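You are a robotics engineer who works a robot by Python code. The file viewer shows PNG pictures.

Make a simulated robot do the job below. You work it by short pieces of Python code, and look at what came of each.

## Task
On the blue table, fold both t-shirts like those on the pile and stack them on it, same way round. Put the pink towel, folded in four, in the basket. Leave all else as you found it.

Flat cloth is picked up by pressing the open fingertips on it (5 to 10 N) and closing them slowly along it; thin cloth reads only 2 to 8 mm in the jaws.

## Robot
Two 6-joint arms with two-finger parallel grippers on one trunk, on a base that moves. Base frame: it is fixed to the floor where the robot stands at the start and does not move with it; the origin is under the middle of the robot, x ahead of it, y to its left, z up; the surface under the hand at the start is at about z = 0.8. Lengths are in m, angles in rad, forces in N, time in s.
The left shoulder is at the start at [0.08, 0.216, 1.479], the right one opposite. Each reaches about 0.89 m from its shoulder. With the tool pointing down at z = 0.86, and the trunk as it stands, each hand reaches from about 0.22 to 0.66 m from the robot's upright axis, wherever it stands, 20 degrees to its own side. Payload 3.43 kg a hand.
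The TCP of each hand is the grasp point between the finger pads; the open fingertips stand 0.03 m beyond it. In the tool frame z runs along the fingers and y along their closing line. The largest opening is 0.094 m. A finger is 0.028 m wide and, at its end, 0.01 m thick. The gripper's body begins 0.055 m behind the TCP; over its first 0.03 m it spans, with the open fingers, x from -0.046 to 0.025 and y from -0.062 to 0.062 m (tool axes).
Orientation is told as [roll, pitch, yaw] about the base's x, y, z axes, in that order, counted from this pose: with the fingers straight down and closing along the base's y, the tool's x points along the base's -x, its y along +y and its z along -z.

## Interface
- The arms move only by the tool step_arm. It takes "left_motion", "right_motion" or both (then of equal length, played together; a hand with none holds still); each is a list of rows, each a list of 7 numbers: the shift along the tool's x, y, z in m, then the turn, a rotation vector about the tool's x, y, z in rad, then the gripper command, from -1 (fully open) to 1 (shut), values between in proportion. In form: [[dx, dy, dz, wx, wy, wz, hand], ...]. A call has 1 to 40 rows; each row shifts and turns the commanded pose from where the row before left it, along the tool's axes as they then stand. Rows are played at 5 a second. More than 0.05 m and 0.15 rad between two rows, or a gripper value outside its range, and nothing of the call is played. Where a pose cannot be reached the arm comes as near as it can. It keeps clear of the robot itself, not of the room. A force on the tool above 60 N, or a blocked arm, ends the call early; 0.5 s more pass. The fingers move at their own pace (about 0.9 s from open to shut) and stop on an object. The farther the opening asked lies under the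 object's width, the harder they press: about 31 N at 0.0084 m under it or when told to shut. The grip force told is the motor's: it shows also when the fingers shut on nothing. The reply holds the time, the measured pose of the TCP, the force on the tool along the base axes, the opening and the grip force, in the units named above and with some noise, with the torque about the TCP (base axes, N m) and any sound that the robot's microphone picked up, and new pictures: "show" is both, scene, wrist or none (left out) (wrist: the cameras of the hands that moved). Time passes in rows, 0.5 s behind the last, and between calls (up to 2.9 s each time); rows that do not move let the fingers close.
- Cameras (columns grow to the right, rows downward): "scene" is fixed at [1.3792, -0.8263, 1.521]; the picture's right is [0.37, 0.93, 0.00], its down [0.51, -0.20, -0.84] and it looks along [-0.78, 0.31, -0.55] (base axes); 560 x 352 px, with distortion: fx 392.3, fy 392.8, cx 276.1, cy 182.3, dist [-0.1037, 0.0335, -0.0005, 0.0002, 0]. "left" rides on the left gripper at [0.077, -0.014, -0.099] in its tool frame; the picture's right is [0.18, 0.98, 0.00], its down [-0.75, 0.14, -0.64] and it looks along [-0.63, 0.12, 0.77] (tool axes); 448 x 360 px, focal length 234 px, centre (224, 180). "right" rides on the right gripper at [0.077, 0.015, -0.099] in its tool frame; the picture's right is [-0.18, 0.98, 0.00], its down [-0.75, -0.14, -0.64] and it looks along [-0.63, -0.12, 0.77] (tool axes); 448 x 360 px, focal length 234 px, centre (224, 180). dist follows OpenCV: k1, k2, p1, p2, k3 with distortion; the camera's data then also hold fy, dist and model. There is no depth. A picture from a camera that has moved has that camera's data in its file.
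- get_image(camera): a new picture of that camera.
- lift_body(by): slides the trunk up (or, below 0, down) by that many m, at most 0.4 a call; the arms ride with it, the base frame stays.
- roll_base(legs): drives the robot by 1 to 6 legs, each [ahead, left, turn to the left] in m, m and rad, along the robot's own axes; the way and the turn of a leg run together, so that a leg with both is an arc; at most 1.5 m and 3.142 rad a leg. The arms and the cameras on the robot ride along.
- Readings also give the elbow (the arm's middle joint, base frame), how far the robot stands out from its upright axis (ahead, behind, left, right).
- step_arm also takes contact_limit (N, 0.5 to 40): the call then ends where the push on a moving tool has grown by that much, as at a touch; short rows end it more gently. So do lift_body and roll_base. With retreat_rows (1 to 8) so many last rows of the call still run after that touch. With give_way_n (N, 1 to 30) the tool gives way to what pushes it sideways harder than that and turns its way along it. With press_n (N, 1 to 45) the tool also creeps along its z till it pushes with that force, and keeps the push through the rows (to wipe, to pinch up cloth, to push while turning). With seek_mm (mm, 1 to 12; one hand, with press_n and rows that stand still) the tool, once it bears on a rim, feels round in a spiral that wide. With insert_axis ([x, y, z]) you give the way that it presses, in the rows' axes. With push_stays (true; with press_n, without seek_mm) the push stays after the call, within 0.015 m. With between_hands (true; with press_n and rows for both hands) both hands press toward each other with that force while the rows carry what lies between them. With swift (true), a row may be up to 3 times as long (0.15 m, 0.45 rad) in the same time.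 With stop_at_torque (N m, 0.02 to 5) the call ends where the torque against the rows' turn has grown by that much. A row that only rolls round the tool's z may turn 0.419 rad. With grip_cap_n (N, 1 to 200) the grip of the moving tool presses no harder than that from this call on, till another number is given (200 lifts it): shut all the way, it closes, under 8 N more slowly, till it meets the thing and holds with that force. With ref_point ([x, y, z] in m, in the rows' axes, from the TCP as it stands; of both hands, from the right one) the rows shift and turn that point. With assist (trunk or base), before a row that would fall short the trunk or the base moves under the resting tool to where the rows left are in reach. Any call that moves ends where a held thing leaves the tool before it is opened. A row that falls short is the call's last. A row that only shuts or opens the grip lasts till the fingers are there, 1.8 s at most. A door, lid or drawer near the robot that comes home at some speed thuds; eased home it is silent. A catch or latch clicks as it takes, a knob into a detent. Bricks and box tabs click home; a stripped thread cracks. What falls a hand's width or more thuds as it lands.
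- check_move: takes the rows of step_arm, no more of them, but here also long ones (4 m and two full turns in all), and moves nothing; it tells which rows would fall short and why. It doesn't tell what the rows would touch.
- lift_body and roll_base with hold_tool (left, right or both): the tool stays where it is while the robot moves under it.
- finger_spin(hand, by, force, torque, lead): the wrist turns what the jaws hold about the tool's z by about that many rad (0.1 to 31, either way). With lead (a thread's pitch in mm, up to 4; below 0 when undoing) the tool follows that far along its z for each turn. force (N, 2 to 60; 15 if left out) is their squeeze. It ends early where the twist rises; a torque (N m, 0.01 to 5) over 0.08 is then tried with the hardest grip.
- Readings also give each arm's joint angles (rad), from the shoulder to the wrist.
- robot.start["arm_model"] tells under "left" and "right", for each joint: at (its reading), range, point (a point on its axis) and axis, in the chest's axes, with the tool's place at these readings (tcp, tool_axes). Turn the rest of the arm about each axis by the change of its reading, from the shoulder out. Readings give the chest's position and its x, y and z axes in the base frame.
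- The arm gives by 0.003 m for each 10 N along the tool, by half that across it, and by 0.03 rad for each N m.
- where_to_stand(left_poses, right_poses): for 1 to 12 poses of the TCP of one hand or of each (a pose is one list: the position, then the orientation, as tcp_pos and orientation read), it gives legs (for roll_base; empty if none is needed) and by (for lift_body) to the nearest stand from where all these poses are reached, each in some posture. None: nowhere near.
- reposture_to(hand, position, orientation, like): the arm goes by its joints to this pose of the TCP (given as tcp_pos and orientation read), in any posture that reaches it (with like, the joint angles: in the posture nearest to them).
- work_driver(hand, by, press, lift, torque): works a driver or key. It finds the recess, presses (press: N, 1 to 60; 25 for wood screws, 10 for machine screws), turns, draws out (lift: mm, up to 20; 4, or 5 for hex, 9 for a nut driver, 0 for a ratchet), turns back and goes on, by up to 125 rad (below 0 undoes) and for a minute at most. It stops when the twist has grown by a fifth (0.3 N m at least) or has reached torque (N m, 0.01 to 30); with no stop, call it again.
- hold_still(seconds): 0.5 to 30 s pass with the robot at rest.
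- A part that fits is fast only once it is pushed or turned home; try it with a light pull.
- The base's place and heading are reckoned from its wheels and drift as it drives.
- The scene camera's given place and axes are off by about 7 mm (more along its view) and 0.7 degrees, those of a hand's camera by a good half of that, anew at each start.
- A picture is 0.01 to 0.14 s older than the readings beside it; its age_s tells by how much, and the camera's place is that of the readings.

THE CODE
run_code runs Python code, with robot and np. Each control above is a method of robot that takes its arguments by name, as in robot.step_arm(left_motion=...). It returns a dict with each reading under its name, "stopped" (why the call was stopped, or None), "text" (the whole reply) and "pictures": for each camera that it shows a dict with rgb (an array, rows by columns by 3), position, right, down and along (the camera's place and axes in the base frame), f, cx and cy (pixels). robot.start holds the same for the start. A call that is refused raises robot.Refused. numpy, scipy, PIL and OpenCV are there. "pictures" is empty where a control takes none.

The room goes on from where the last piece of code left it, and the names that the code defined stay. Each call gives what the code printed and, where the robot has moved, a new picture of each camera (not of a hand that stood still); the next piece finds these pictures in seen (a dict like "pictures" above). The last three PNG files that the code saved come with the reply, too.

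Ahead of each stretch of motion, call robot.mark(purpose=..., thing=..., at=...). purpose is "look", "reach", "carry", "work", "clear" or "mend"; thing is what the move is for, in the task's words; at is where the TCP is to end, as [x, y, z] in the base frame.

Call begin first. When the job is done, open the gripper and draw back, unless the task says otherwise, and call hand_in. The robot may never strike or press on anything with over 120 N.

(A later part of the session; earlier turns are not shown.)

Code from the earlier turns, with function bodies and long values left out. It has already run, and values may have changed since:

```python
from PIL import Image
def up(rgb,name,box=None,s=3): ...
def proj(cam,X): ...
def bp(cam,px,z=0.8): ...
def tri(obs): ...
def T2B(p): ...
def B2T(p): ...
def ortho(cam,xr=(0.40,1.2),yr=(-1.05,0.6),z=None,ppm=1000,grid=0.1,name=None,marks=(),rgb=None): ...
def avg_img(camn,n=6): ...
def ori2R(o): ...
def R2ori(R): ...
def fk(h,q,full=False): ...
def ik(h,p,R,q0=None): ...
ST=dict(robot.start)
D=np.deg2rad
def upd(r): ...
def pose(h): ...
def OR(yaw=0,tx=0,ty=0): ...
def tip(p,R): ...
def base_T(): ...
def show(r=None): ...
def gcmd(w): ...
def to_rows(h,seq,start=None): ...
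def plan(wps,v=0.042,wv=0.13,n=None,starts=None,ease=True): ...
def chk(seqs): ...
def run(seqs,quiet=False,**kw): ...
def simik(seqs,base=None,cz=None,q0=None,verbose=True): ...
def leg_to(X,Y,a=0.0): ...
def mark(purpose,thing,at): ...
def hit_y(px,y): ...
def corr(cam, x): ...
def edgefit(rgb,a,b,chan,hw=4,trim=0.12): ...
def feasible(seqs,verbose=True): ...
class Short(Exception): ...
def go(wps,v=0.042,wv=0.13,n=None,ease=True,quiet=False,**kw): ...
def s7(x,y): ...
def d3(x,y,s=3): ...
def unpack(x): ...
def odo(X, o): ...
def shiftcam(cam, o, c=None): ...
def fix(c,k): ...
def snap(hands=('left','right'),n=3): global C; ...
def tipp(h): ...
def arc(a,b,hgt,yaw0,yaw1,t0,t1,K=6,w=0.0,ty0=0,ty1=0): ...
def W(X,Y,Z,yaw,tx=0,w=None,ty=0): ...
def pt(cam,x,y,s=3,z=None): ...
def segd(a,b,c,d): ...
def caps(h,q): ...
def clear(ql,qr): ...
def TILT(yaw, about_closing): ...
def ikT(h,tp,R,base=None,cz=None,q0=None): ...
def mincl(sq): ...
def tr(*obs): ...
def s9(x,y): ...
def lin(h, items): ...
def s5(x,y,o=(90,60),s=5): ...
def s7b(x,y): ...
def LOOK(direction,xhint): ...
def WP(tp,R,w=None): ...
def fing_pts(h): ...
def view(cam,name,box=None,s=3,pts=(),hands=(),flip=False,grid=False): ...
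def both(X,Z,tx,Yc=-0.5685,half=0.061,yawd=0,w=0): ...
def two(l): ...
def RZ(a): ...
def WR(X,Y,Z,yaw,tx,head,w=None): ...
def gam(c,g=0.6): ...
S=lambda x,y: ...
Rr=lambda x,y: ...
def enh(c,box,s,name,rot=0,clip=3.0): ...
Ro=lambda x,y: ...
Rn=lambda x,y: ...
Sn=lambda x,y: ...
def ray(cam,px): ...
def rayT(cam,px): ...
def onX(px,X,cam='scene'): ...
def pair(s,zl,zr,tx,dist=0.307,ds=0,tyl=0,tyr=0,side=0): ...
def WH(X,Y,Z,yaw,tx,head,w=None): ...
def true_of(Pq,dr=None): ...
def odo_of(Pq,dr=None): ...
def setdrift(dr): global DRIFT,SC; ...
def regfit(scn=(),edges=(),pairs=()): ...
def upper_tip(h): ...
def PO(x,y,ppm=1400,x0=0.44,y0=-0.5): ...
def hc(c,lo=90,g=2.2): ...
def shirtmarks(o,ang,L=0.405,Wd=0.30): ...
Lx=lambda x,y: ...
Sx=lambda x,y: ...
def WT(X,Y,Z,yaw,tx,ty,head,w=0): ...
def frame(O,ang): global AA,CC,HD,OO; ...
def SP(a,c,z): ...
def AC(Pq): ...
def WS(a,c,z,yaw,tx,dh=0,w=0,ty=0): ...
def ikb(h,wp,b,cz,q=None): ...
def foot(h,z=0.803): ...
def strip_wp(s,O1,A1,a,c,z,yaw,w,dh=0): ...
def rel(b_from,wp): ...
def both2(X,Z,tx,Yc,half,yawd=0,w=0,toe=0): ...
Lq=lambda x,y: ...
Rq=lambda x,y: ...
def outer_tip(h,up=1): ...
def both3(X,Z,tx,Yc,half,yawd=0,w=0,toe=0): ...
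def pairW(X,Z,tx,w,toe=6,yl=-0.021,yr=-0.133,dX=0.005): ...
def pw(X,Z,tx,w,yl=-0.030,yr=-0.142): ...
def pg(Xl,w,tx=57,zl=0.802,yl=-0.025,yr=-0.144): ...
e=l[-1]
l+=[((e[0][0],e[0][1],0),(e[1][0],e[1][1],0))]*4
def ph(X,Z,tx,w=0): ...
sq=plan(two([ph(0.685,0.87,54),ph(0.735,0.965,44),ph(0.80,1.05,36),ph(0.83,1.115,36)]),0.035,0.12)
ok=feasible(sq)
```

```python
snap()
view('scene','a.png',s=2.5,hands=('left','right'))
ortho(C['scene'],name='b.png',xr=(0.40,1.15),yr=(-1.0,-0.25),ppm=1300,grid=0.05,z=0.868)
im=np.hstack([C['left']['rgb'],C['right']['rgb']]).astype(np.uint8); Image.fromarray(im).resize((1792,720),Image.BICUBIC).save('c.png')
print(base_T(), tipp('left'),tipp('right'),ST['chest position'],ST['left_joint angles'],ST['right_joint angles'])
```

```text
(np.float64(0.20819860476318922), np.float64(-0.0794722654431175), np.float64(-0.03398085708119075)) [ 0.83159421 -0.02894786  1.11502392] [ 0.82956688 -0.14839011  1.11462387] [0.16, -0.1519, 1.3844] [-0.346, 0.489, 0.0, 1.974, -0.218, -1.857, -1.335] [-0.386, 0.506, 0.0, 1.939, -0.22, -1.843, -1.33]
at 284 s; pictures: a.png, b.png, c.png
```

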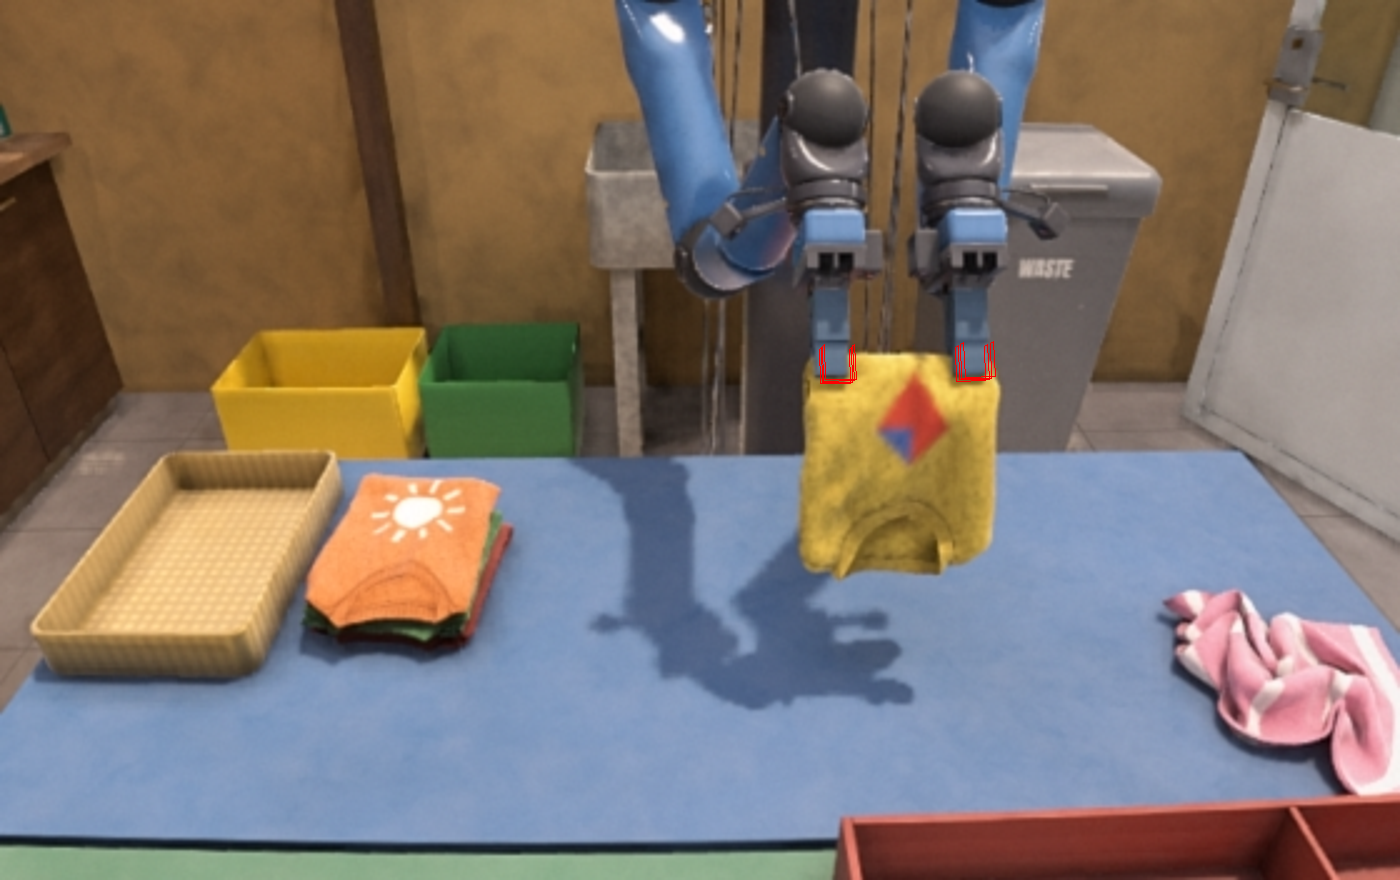

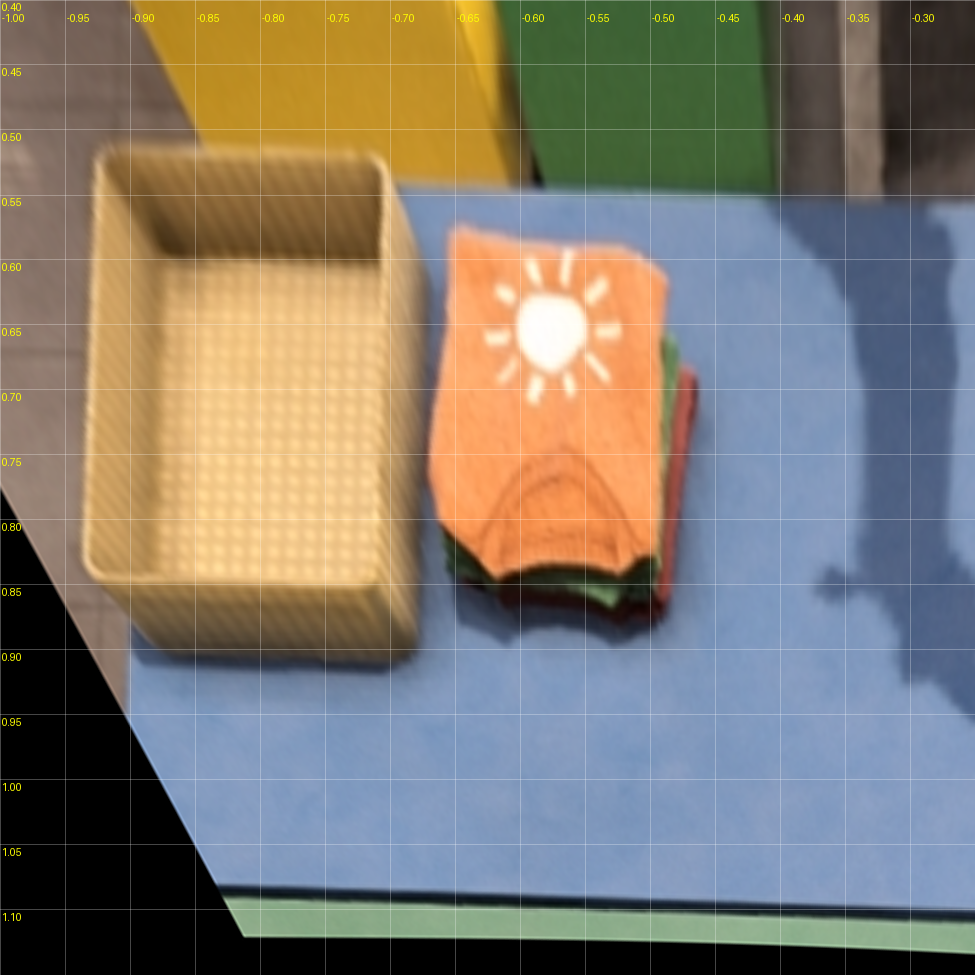

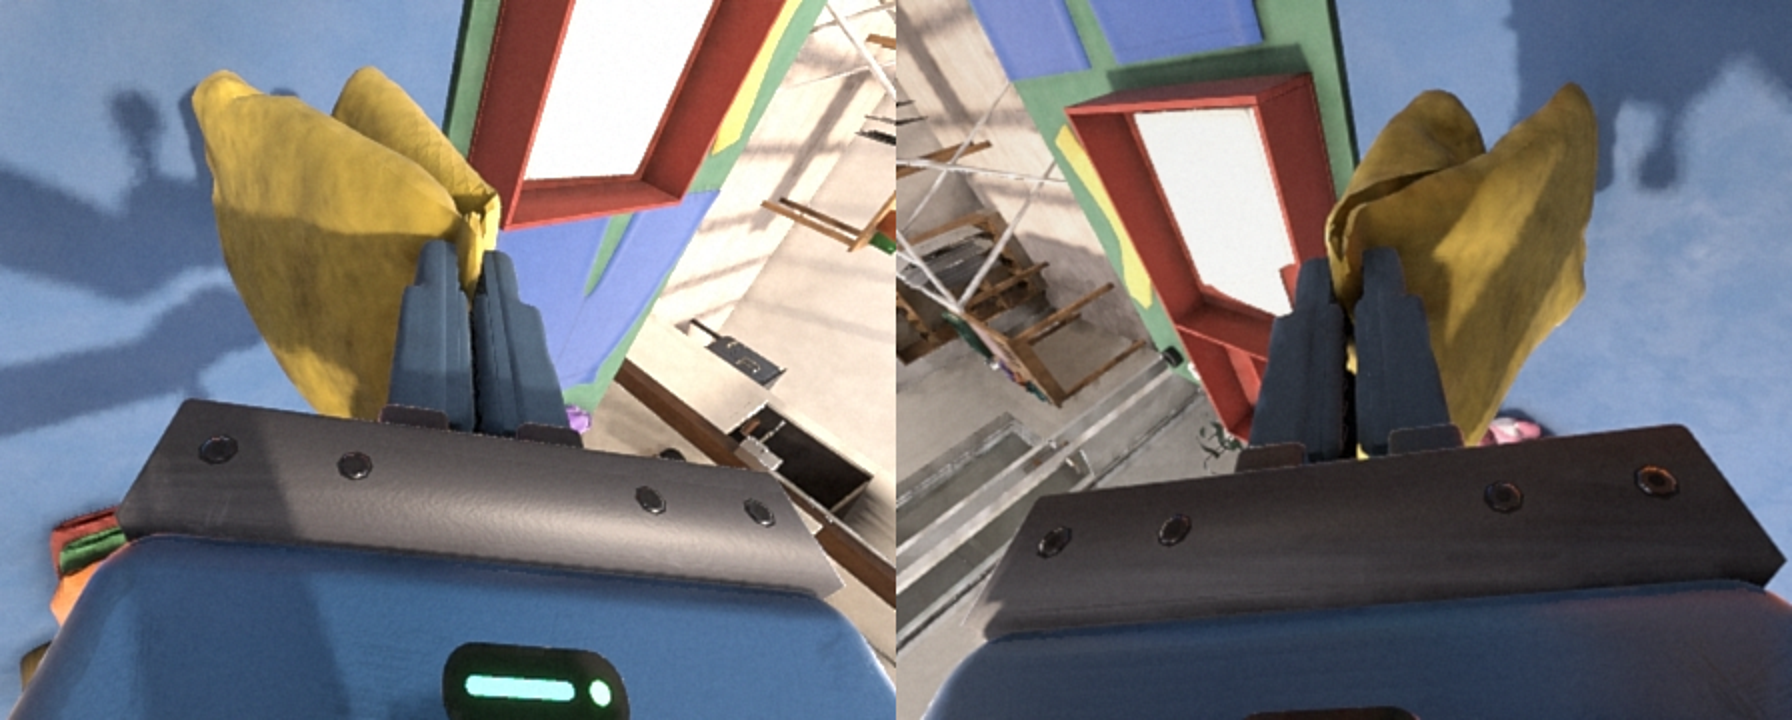

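```python
LAY=[(0.865,1.10,33),(0.868,1.055,38),(0.835,1.022,42),(0.765,1.003,46),(0.722,0.988,49),(0.68,0.958,52),(0.645,0.922,54),(0.627,0.892,55),(0.57,0.925,55)]
PY=lambda X:-0.578-np.tan(D(4.5))*(X-0.705)
for cz in (1.3844,1.44,1.5):
  for bx in (0.04,0.08,0.12,0.16):
    b=(bx,PY(bx),D(-4.5)); es=[]; q={h:np.array(ST[h+'_joint angles']) for h in('left','right')}; q5=[]
    for X,Z,tx in LAY:
        wl,wr=both3(X,Z,tx,PY(X),0.0597,-4.5)
        q['left'],e1=ikb('left',wl,b,cz,q['left']); q['right'],e2=ikb('right',wr,b,cz,q['right'])
        es.append(max(e1,e2)); q5.append(q['left'][5])
    print(cz,bx,np.round(es,3),np.round(q5,2))
```

```text
1.3844 0.04 [0. 0. 0. 0. 0. 0. 0. 0. 0.] [-1.35 -1.19 -1.17 -1.2  -1.16 -1.06 -0.95 -0.86 -0.99]
1.3844 0.08 [0. 0. 0. 0. 0. 0. 0. 0. 0.] [-1.5  -1.33 -1.26 -1.26 -1.21 -1.1  -0.98 -0.89 -1.02]
1.3844 0.12 [0. 0. 0. 0. 0. 0. 0. 0. 0.] [-1.61 -1.43 -1.34 -1.32 -1.25 -1.13 -1.01 -0.92 -1.07]
1.3844 0.16 [0. 0. 0. 0. 0. 0. 0. 0. 0.] [-1.7  -1.51 -1.41 -1.36 -1.29 -1.16 -1.04 -0.96 -1.13]
1.44 0.04 [0. 0. 0. 0. 0. 0. 0. 0. 0.] [-1.22 -1.04 -1.01 -1.05 -1.01 -0.91 -0.79 -0.71 -0.85]
1.44 0.08 [0. 0. 0. 0. 0. 0. 0. 0. 0.] [-1.37 -1.18 -1.12 -1.11 -1.06 -0.94 -0.83 -0.75 -0.88]
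1.44 0.12 [0. 0. 0. 0. 0. 0. 0. 0. 0.] [-1.48 -1.29 -1.2  -1.16 -1.09 -0.97 -0.86 -0.79 -0.93]
1.44 0.16 [0. 0. 0. 0. 0. 0. 0. 0. 0.] [-1.57 -1.37 -1.26 -1.2  -1.12 -1.   -0.9  -0.83 -1.  ]
1.5 0.04 [0. 0. 0. 0. 0. 0. 0. 0. 0.] [-1.03 -0.8  -0.81 -0.87 -0.83 -0.73 -0.63 -0.55 -0.7 ]
1.5 0.08 [0. 0. 0. 0. 0. 0. 0. 0. 0.] [-1.22 -1.01 -0.94 -0.94 -0.88 -0.77 -0.67 -0.6  -0.74]
1.5 0.12 [0. 0. 0. 0. 0. 0. 0. 0. 0.] [-1.33 -1.12 -1.02 -0.99 -0.92 -0.81 -0.71 -0.65 -0.8 ]
1.5 0.16 [0. 0. 0. 0. 0. 0. 0. 0. 0.] [-1.42 -1.21 -1.09 -1.03 -0.95 -0.84 -0.76 -0.71 -0.89]
at 284 s; pictures: none, as the robot has not moved
```

```python
for bx in (0.12,0.15):
    b=(bx,PY(bx),D(-4.5))
    wps=two([tuple(rel(b,w) for w in both3(X,Z,tx,PY(X),0.0597,-4.5)) for X,Z,tx in LAY])
    sq=plan(wps,0.03,0.1); print(bx,len(sq['left']),feasible(sq),mincl(sq))
    simik(sq)
b0=base_T(); print([ (RZ(-np.degrees(b0[2]))@(tipp(h)-[b0[0],b0[1],0])).round(4) for h in('left','right')])
print(ST['stands out'] if 'stands out' in ST else [k for k in ST])
```

```text
0.12 20 True (np.float64(0.029304369006474013), 'fore2', 'fore2', 19)
left n 20 maxerr 0.0000 at 6 maxdq [0.05 0.11 0.18 0.07 0.12 0.09] qmin [-0.72 -0.33  1.41 -0.66 -1.82 -1.34] qmax [-0.28  0.76  2.11 -0.15 -0.93 -0.75]
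right n 20 maxerr 0.0000 at 6 maxdq [0.05 0.11 0.17 0.07 0.12 0.09] qmin [-0.72 -0.33  1.41 -0.66 -1.81 -1.34] qmax [-0.28  0.76  2.11 -0.15 -0.93 -0.75]
0.15 19 True (np.float64(0.029297815299959354), 'fore2', 'fore2', 18)
left n 19 maxerr 0.0000 at 5 maxdq [0.06 0.11 0.17 0.07 0.13 0.1 ] qmin [-0.81 -0.39  1.55 -0.72 -1.82 -1.34] qmax [-0.3   0.68  2.15 -0.16 -0.96 -0.66]
right n 19 maxerr 0.0000 at 5 maxdq [0.06 0.11 0.15 0.07 0.13 0.1 ] qmin [-0.81 -0.39  1.55 -0.72 -1.81 -1.34] qmax [-0.3   0.68  2.15 -0.16 -0.95 -0.66]
[array([0.6213, 0.0717, 1.115 ]), array([ 0.6234, -0.0478,  1.1146])]
[0.64, 0.38, 0.36, 0.36]
at 284 s; pictures: scene
```

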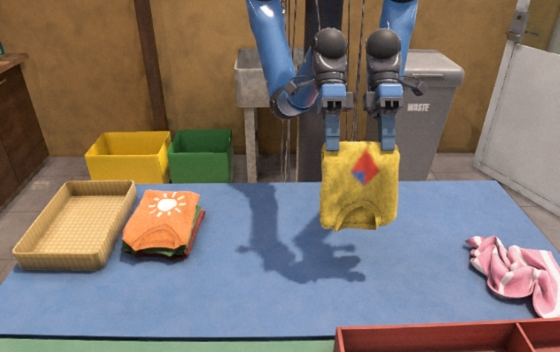

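```python
mark('carry','yellow t-shirt',(0.627,-0.572,0.90))
r=upd(robot.roll_base(legs=[leg_to(0.13,-0.541,D(-4.5))])); show(r)
snap()
view('scene','a.png',box=(0,20,280,300),s=4,hands=('left','right'))
im=np.hstack([C['left']['rgb'],C['right']['rgb']]).astype(np.uint8); Image.fromarray(im).resize((1792,720),Image.BICUBIC).save('c.png')
```

```text
left tcp [ 0.7376 -0.5092  1.1394] tip [ 0.7553 -0.5103  1.1152] z [ 0.59 -0.04 -0.81] y [ 0.81 -0.05  0.59] F [ 1.5  0.2 -2. ] w 0.0063 g 23.7 q [-0.35  0.49  0.    1.97 -0.22 -1.86 -1.34]
right tcp [ 0.7302 -0.6283  1.1392] tip [ 0.7478 -0.6294  1.1149] z [ 0.59 -0.04 -0.81] y [-0.81  0.05 -0.59] F [ 0.8 -0.1 -0.3] w 0.0076 g 15.2 q [-0.39  0.51  0.    1.94 -0.22 -1.84 -1.33]
t 287.9 base [ 0.126  -0.5287 -0.079 ] chest z 1.3845 stopped None
at 288 s; pictures: scene, right, left, a.png, c.png
```

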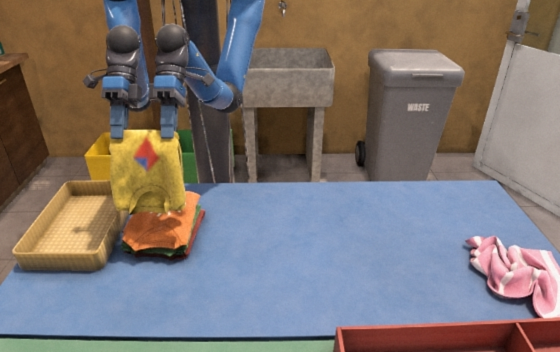

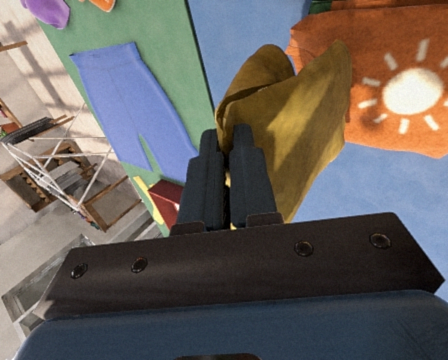

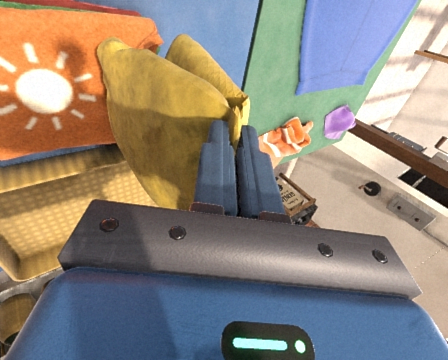

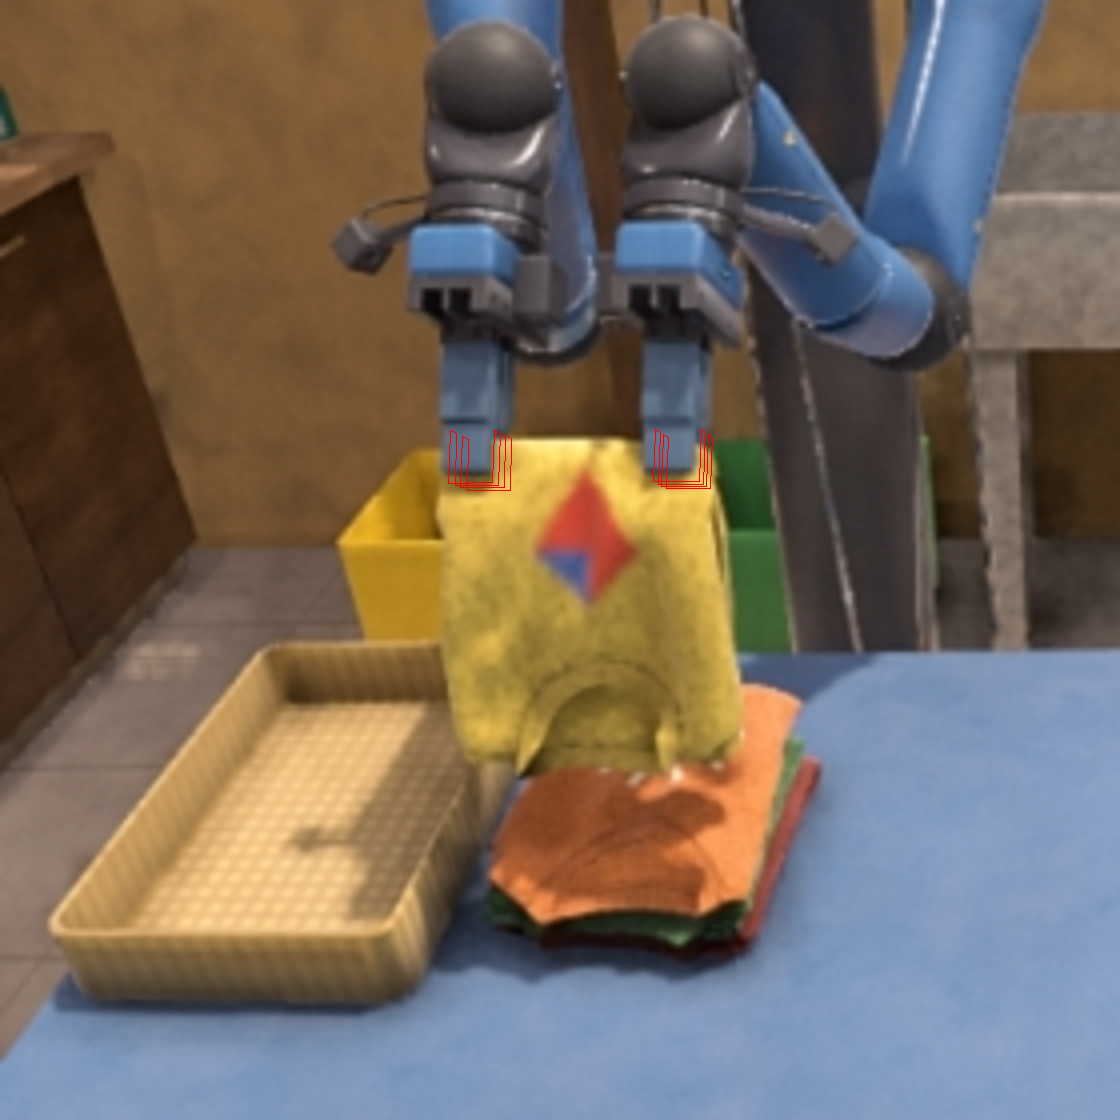

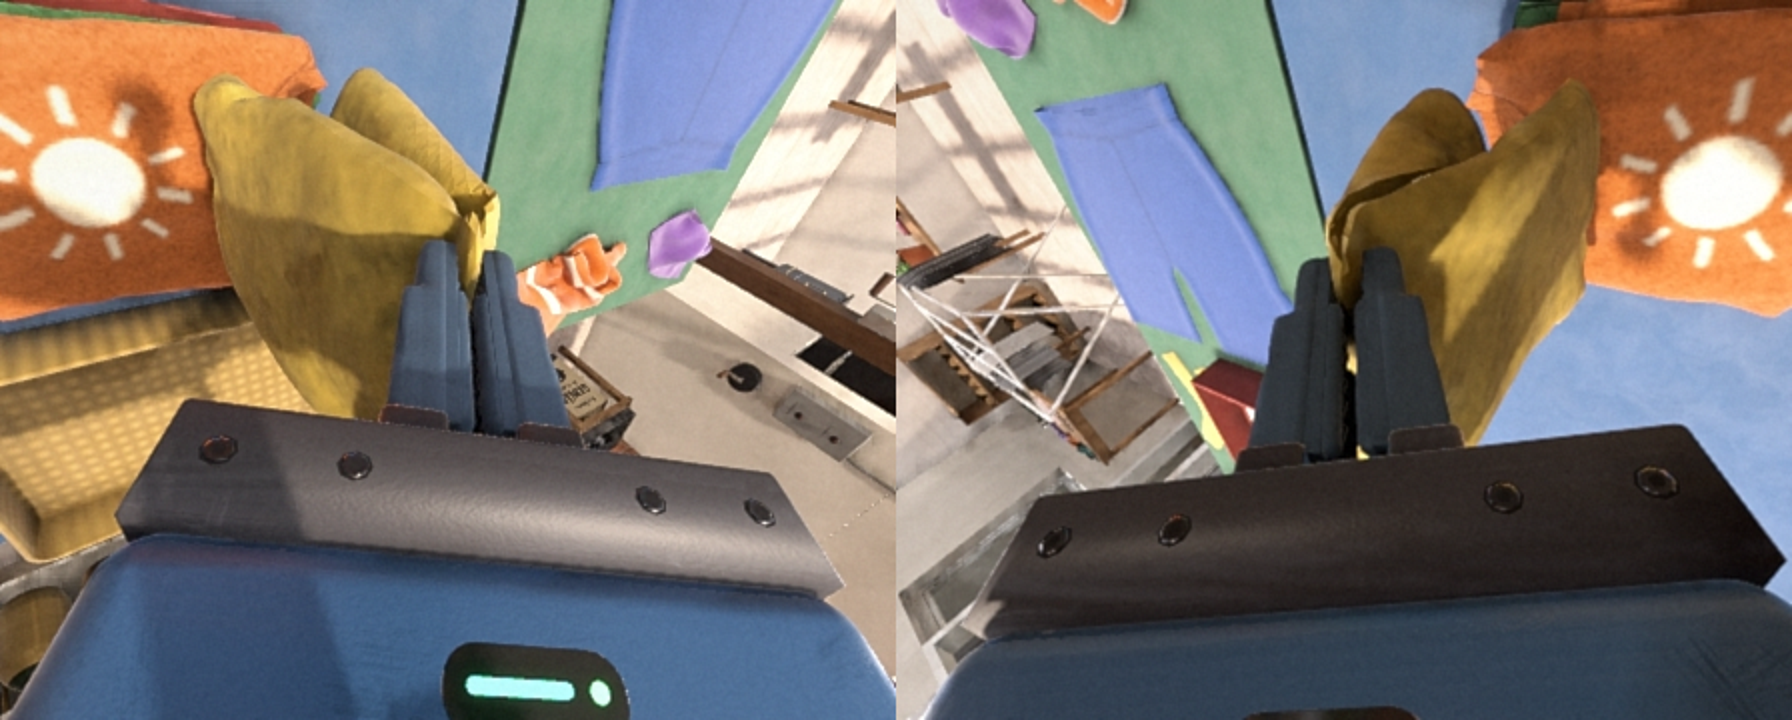

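```python
e1=pt('left',521,2,2); e2=pt('left',484,170,2); e3=pt('right',1270-896,2,2); e4=pt('right',1326-896,240,2)
print(e1,e2,e3,e4)
dr=regfit(scn=[(outer_tip('right'),np.array([467/4,20+473/4])),(outer_tip('left'),np.array([667/4,20+472/4]))],edges=[(e,1.067) for e in(e1,e2,e3,e4)])
setdrift(dr)
print('sun',tr(('left',(88/2,181/2)),('right',((1720-896)/2,185/2))))
ims=[ortho(C[c],name='t%d.png'%i,xr=(0.52,0.92),yr=(-0.76,-0.40),ppm=1600,grid=0.05,z=0.868) for i,c in enumerate(('scene','left','right'))]
Image.fromarray(np.hstack([np.array(Image.open('t%d.png'%i).convert('RGB')) for i in range(3)])).save('b.png')
view('scene','a.png',box=(0,20,280,300),s=4,hands=('left','right'))
```

```text
[ 1.05700772 -0.46636514  0.803     ] [ 1.05038805 -0.62508366  0.803     ] [ 1.05045727 -0.71657484  0.803     ] [ 1.06244541 -0.47058389  0.803     ]
[-0.0059  0.0047  0.0401] [-0.0012  0.0003  0.0012 -0.0001 -0.0023 -0.0025  0.0012  0.0033  0.0001]
sun (array([ 0.6716, -0.5671,  0.8687]), array([0.0001, 0.0001]))
at 288 s; pictures: t2.png, b.png, a.png
```

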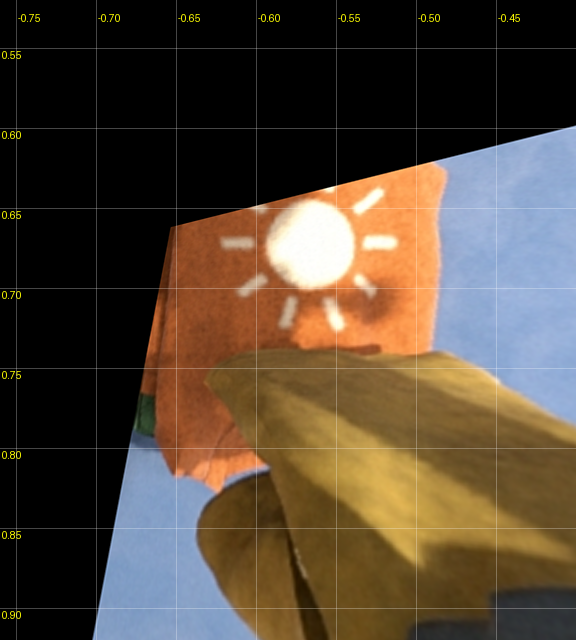

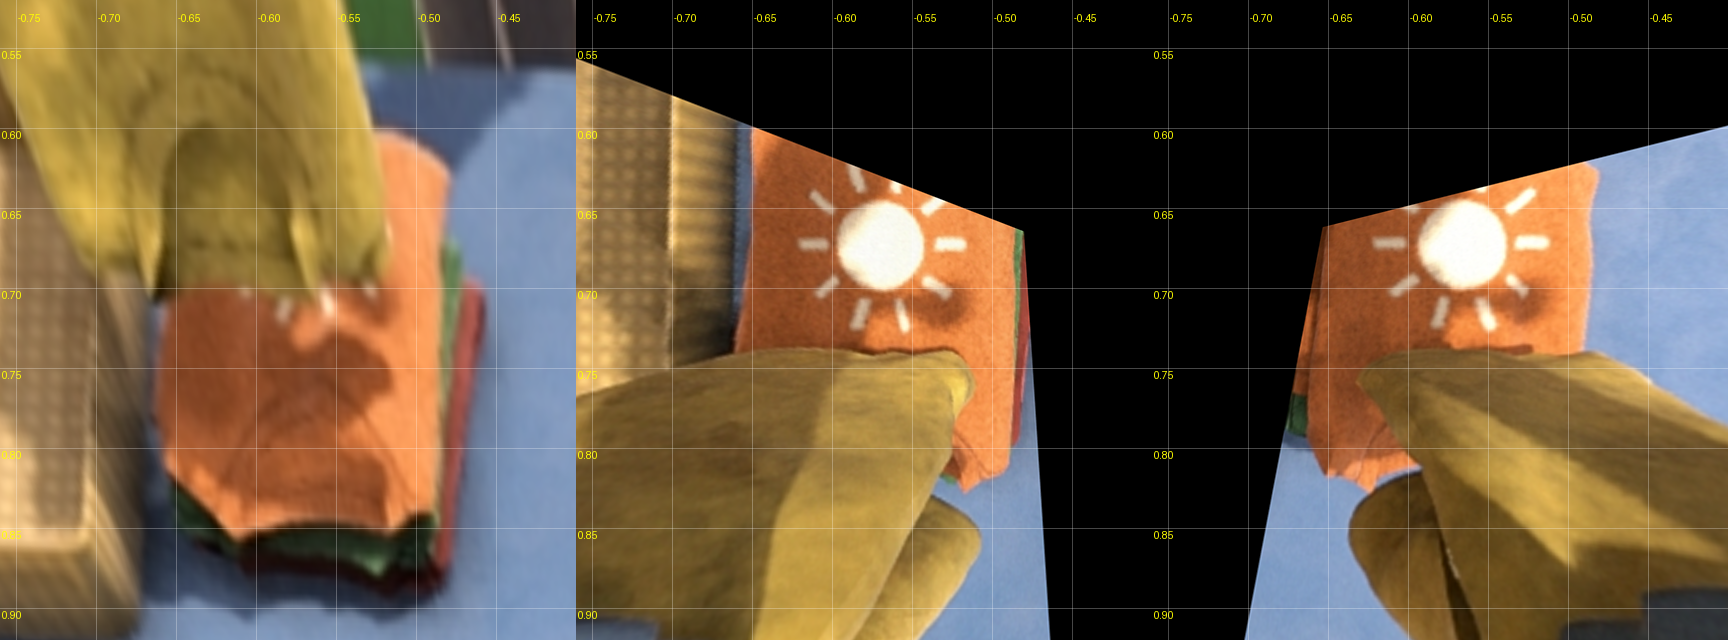

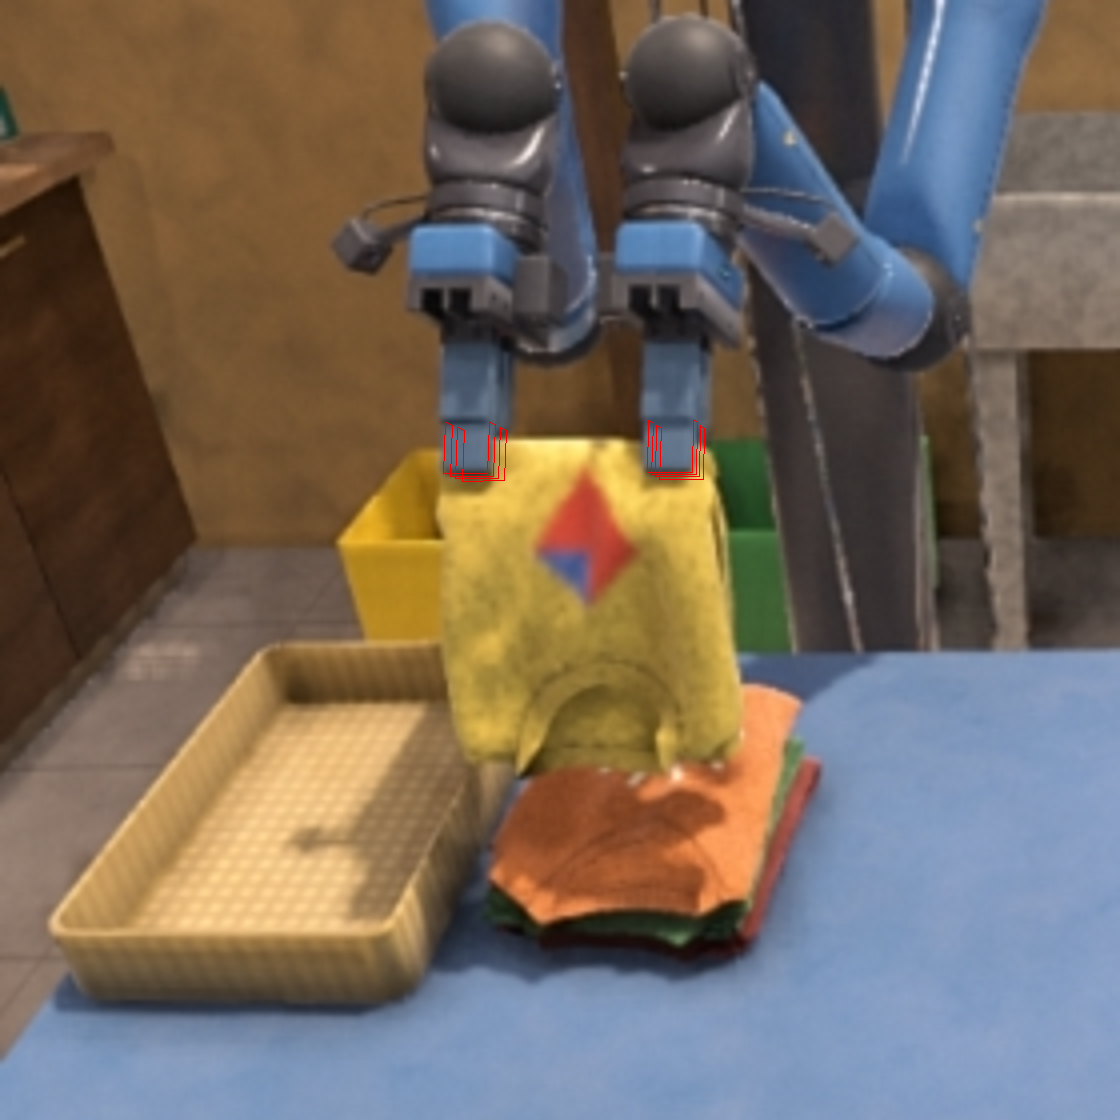

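```python
PY=lambda X:-0.573-np.tan(D(4))*(X-0.715)
LAY=[(0.86,1.10,36),(0.886,1.052,39),(0.852,1.014,42),(0.785,0.997,46),(0.742,0.983,49),(0.697,0.955,52),(0.658,0.923,54),(0.636,0.896,55)]
sq=plan(two([both3(X,Z,tx,PY(X),0.0597,-4,w=0) for X,Z,tx in LAY]),0.024,0.1)
print(len(sq['left']),mincl(sq))
mark('carry','yellow t-shirt',(0.612,-0.567,0.913))
if feasible(sq): r=run(sq)
snap()
view('scene','a.png',box=(40,100,260,300),s=5)
im=np.hstack([C['left']['rgb'],C['right']['rgb']]).astype(np.uint8); Image.fromarray(im).resize((1792,720),Image.BICUBIC).save('c.png')
```

```text
22 (np.float64(0.029311503102797176), 'fore2', 'fore2', 21)
left tcp [ 0.6159 -0.505   0.9124] tip [ 0.6403 -0.5067  0.8951] z [ 0.81 -0.06 -0.58] y [ 0.58 -0.04  0.82] F [ 0.6  0.3 -1.5] w 0.0063 g 24.6 q [-0.57 -0.2   0.    1.92 -0.6  -0.94 -0.82]
right tcp [ 0.6074 -0.6248  0.9128] tip [ 0.6319 -0.6265  0.8956] z [ 0.82 -0.05 -0.57] y [-0.57  0.04 -0.82] F [-0.2 -1.3  0.8] w 0.0076 g 15.0 q [-0.59 -0.2   0.    1.91 -0.59 -0.93 -0.83]
t 292.8 base [ 0.1261 -0.5286 -0.079 ] chest z 1.3845 stopped None
>> ["left joints allow a turn about the tool's z of: [2.094, -3.84]", "right joints allow a turn about the tool's z of: [3.84, -2.094]"]
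at 293 s; pictures: scene, right, left, a.png, c.png
```

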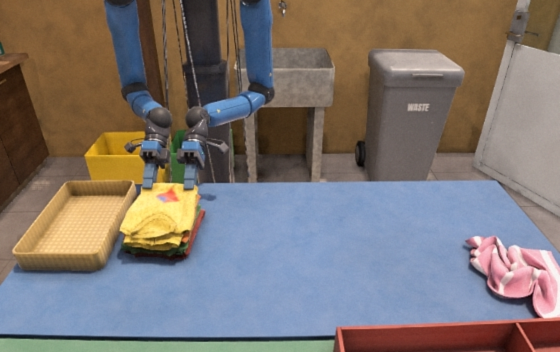

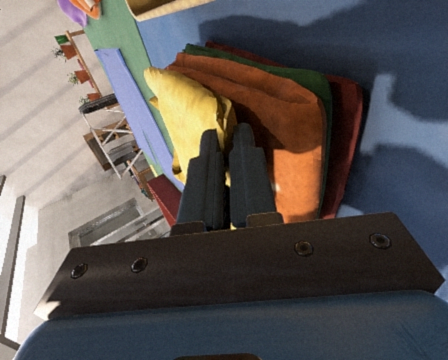

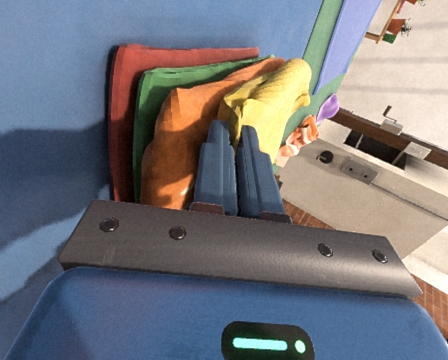

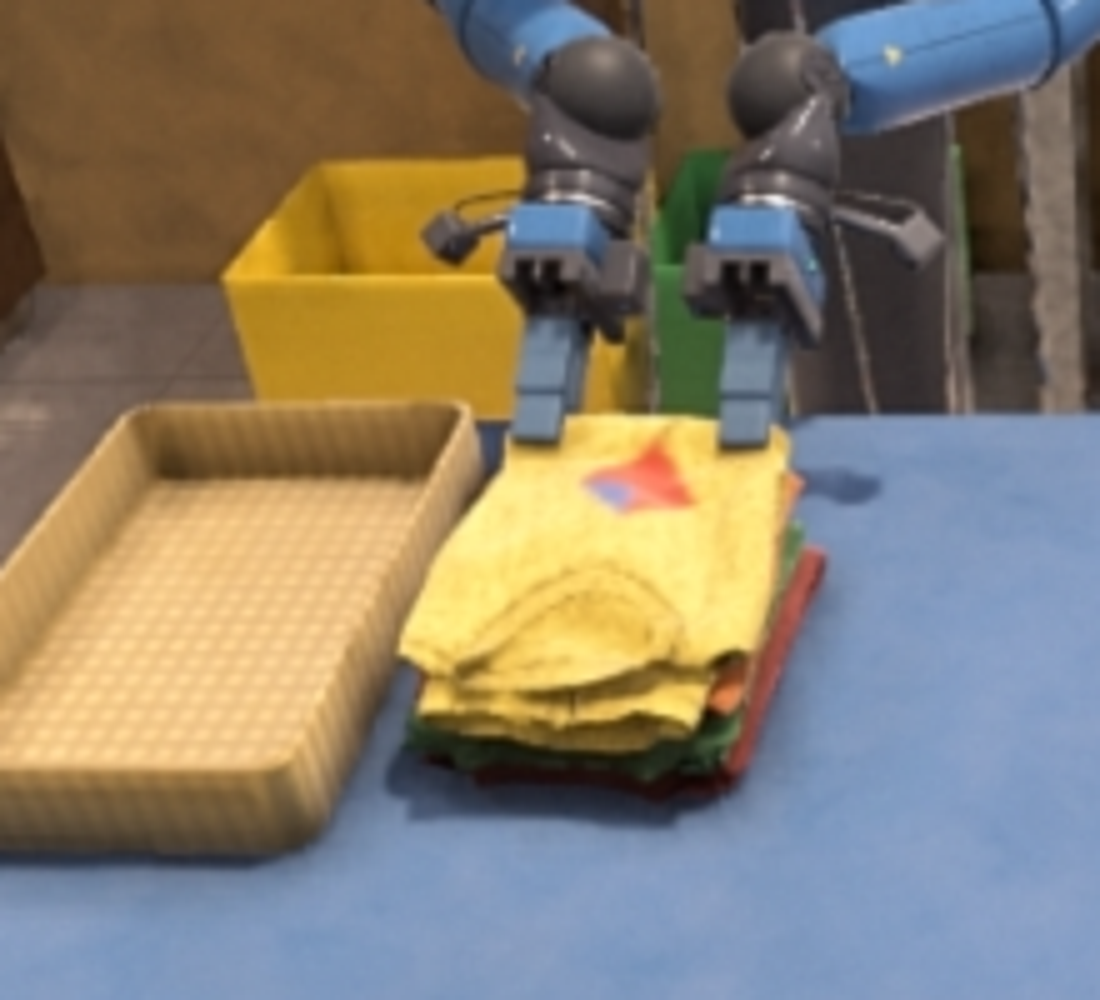

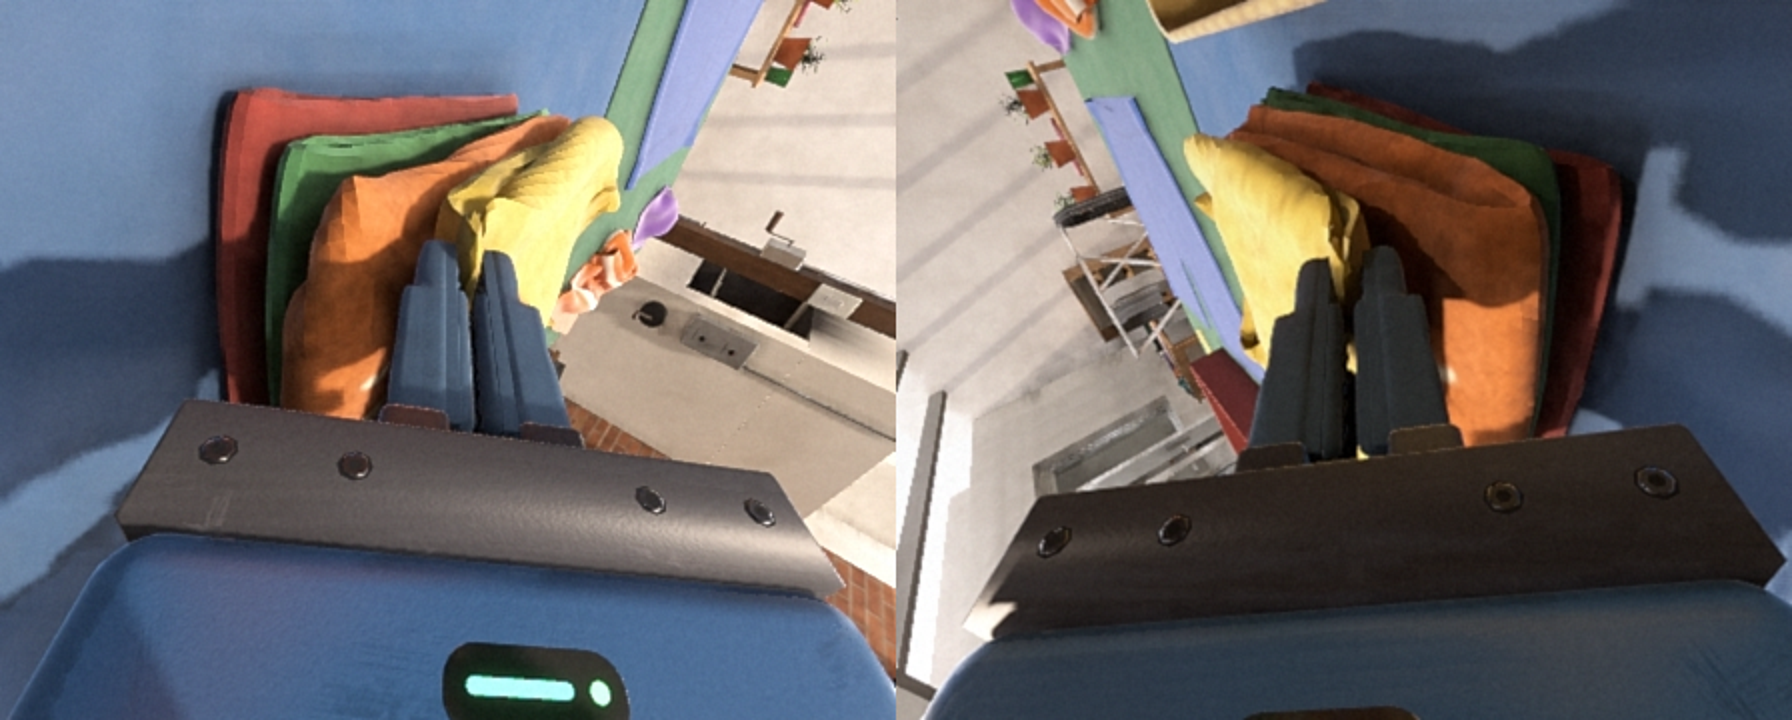

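```python
ims=[ortho(C['scene'],name='t%d.png'%i,xr=(0.52,0.92),yr=(-0.76,-0.40),ppm=1600,grid=0.05,z=z) for i,z in enumerate((0.895,0.868,0.815))]
Image.fromarray(np.hstack([np.array(Image.open('t%d.png'%i).convert('RGB')) for i in range(3)])).save('b.png')
enh('scene',(100,170,220,270),9,'a.png')
```

```text
Traceback (most recent call last):
  File "code147", line 3, in <module>
    enh('scene',(100,170,220,270),9,'a.png')
    ~~~^^^^^^^^^^^^^^^^^^^^^^^^^^^^^^^^^^^^^
  File "code61", line 4, in enh
    a=np.asarray(c['rgb']).astype(np.float32)[box[1]:box[3],box[0]:box[2]]
                 ~^^^^^^^
TypeError: string indices must be integers, not 'str'
at 293 s; pictures: t1.png, t2.png, b.png
```

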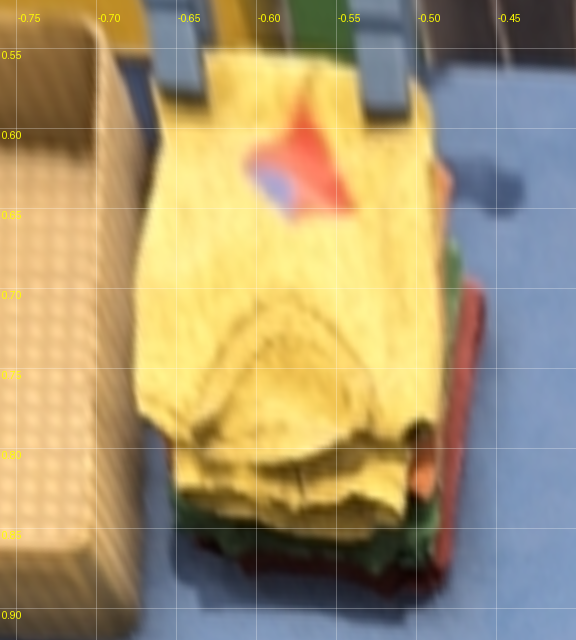

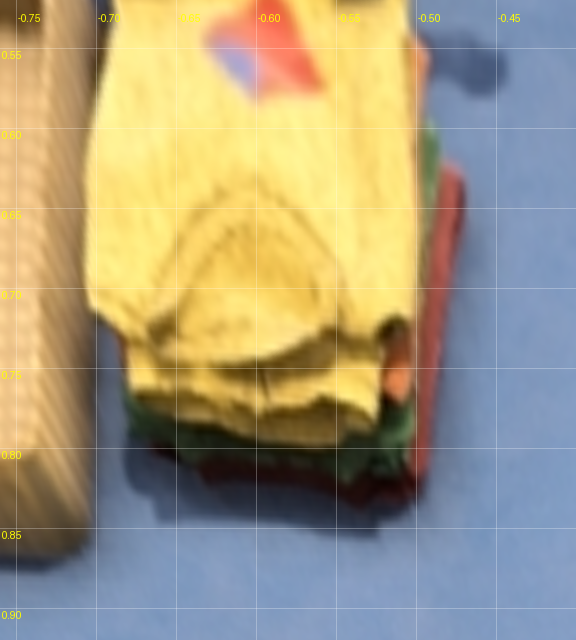

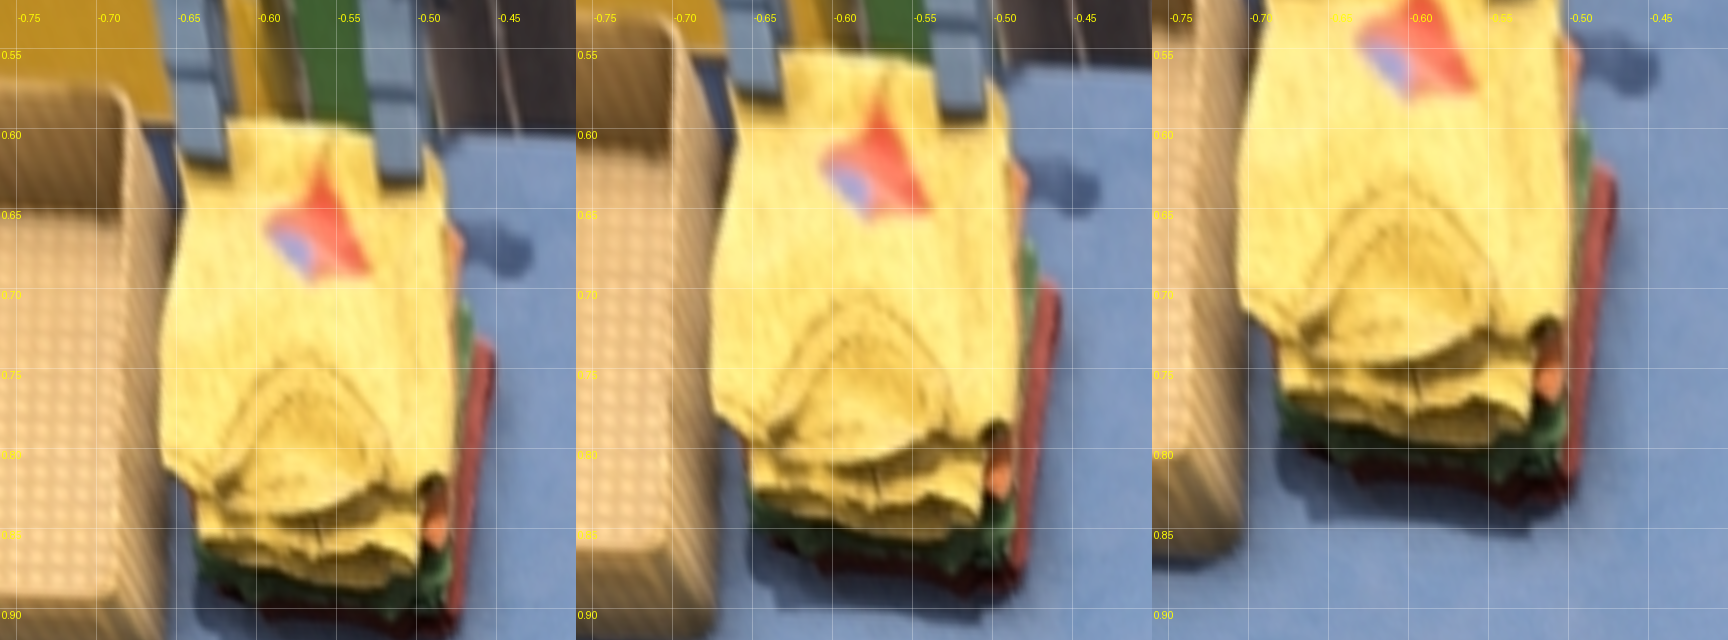

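```python
snap(hands=(),n=8)
view('scene','a.png',box=(450,220,560,330),s=10)
ortho(C['scene'],name='b.png',xr=(0.70,1.10),yr=(0.15,0.55),ppm=2400,grid=0.05,z=0.81)
```

```text
at 293 s; pictures: a.png, b.png
```

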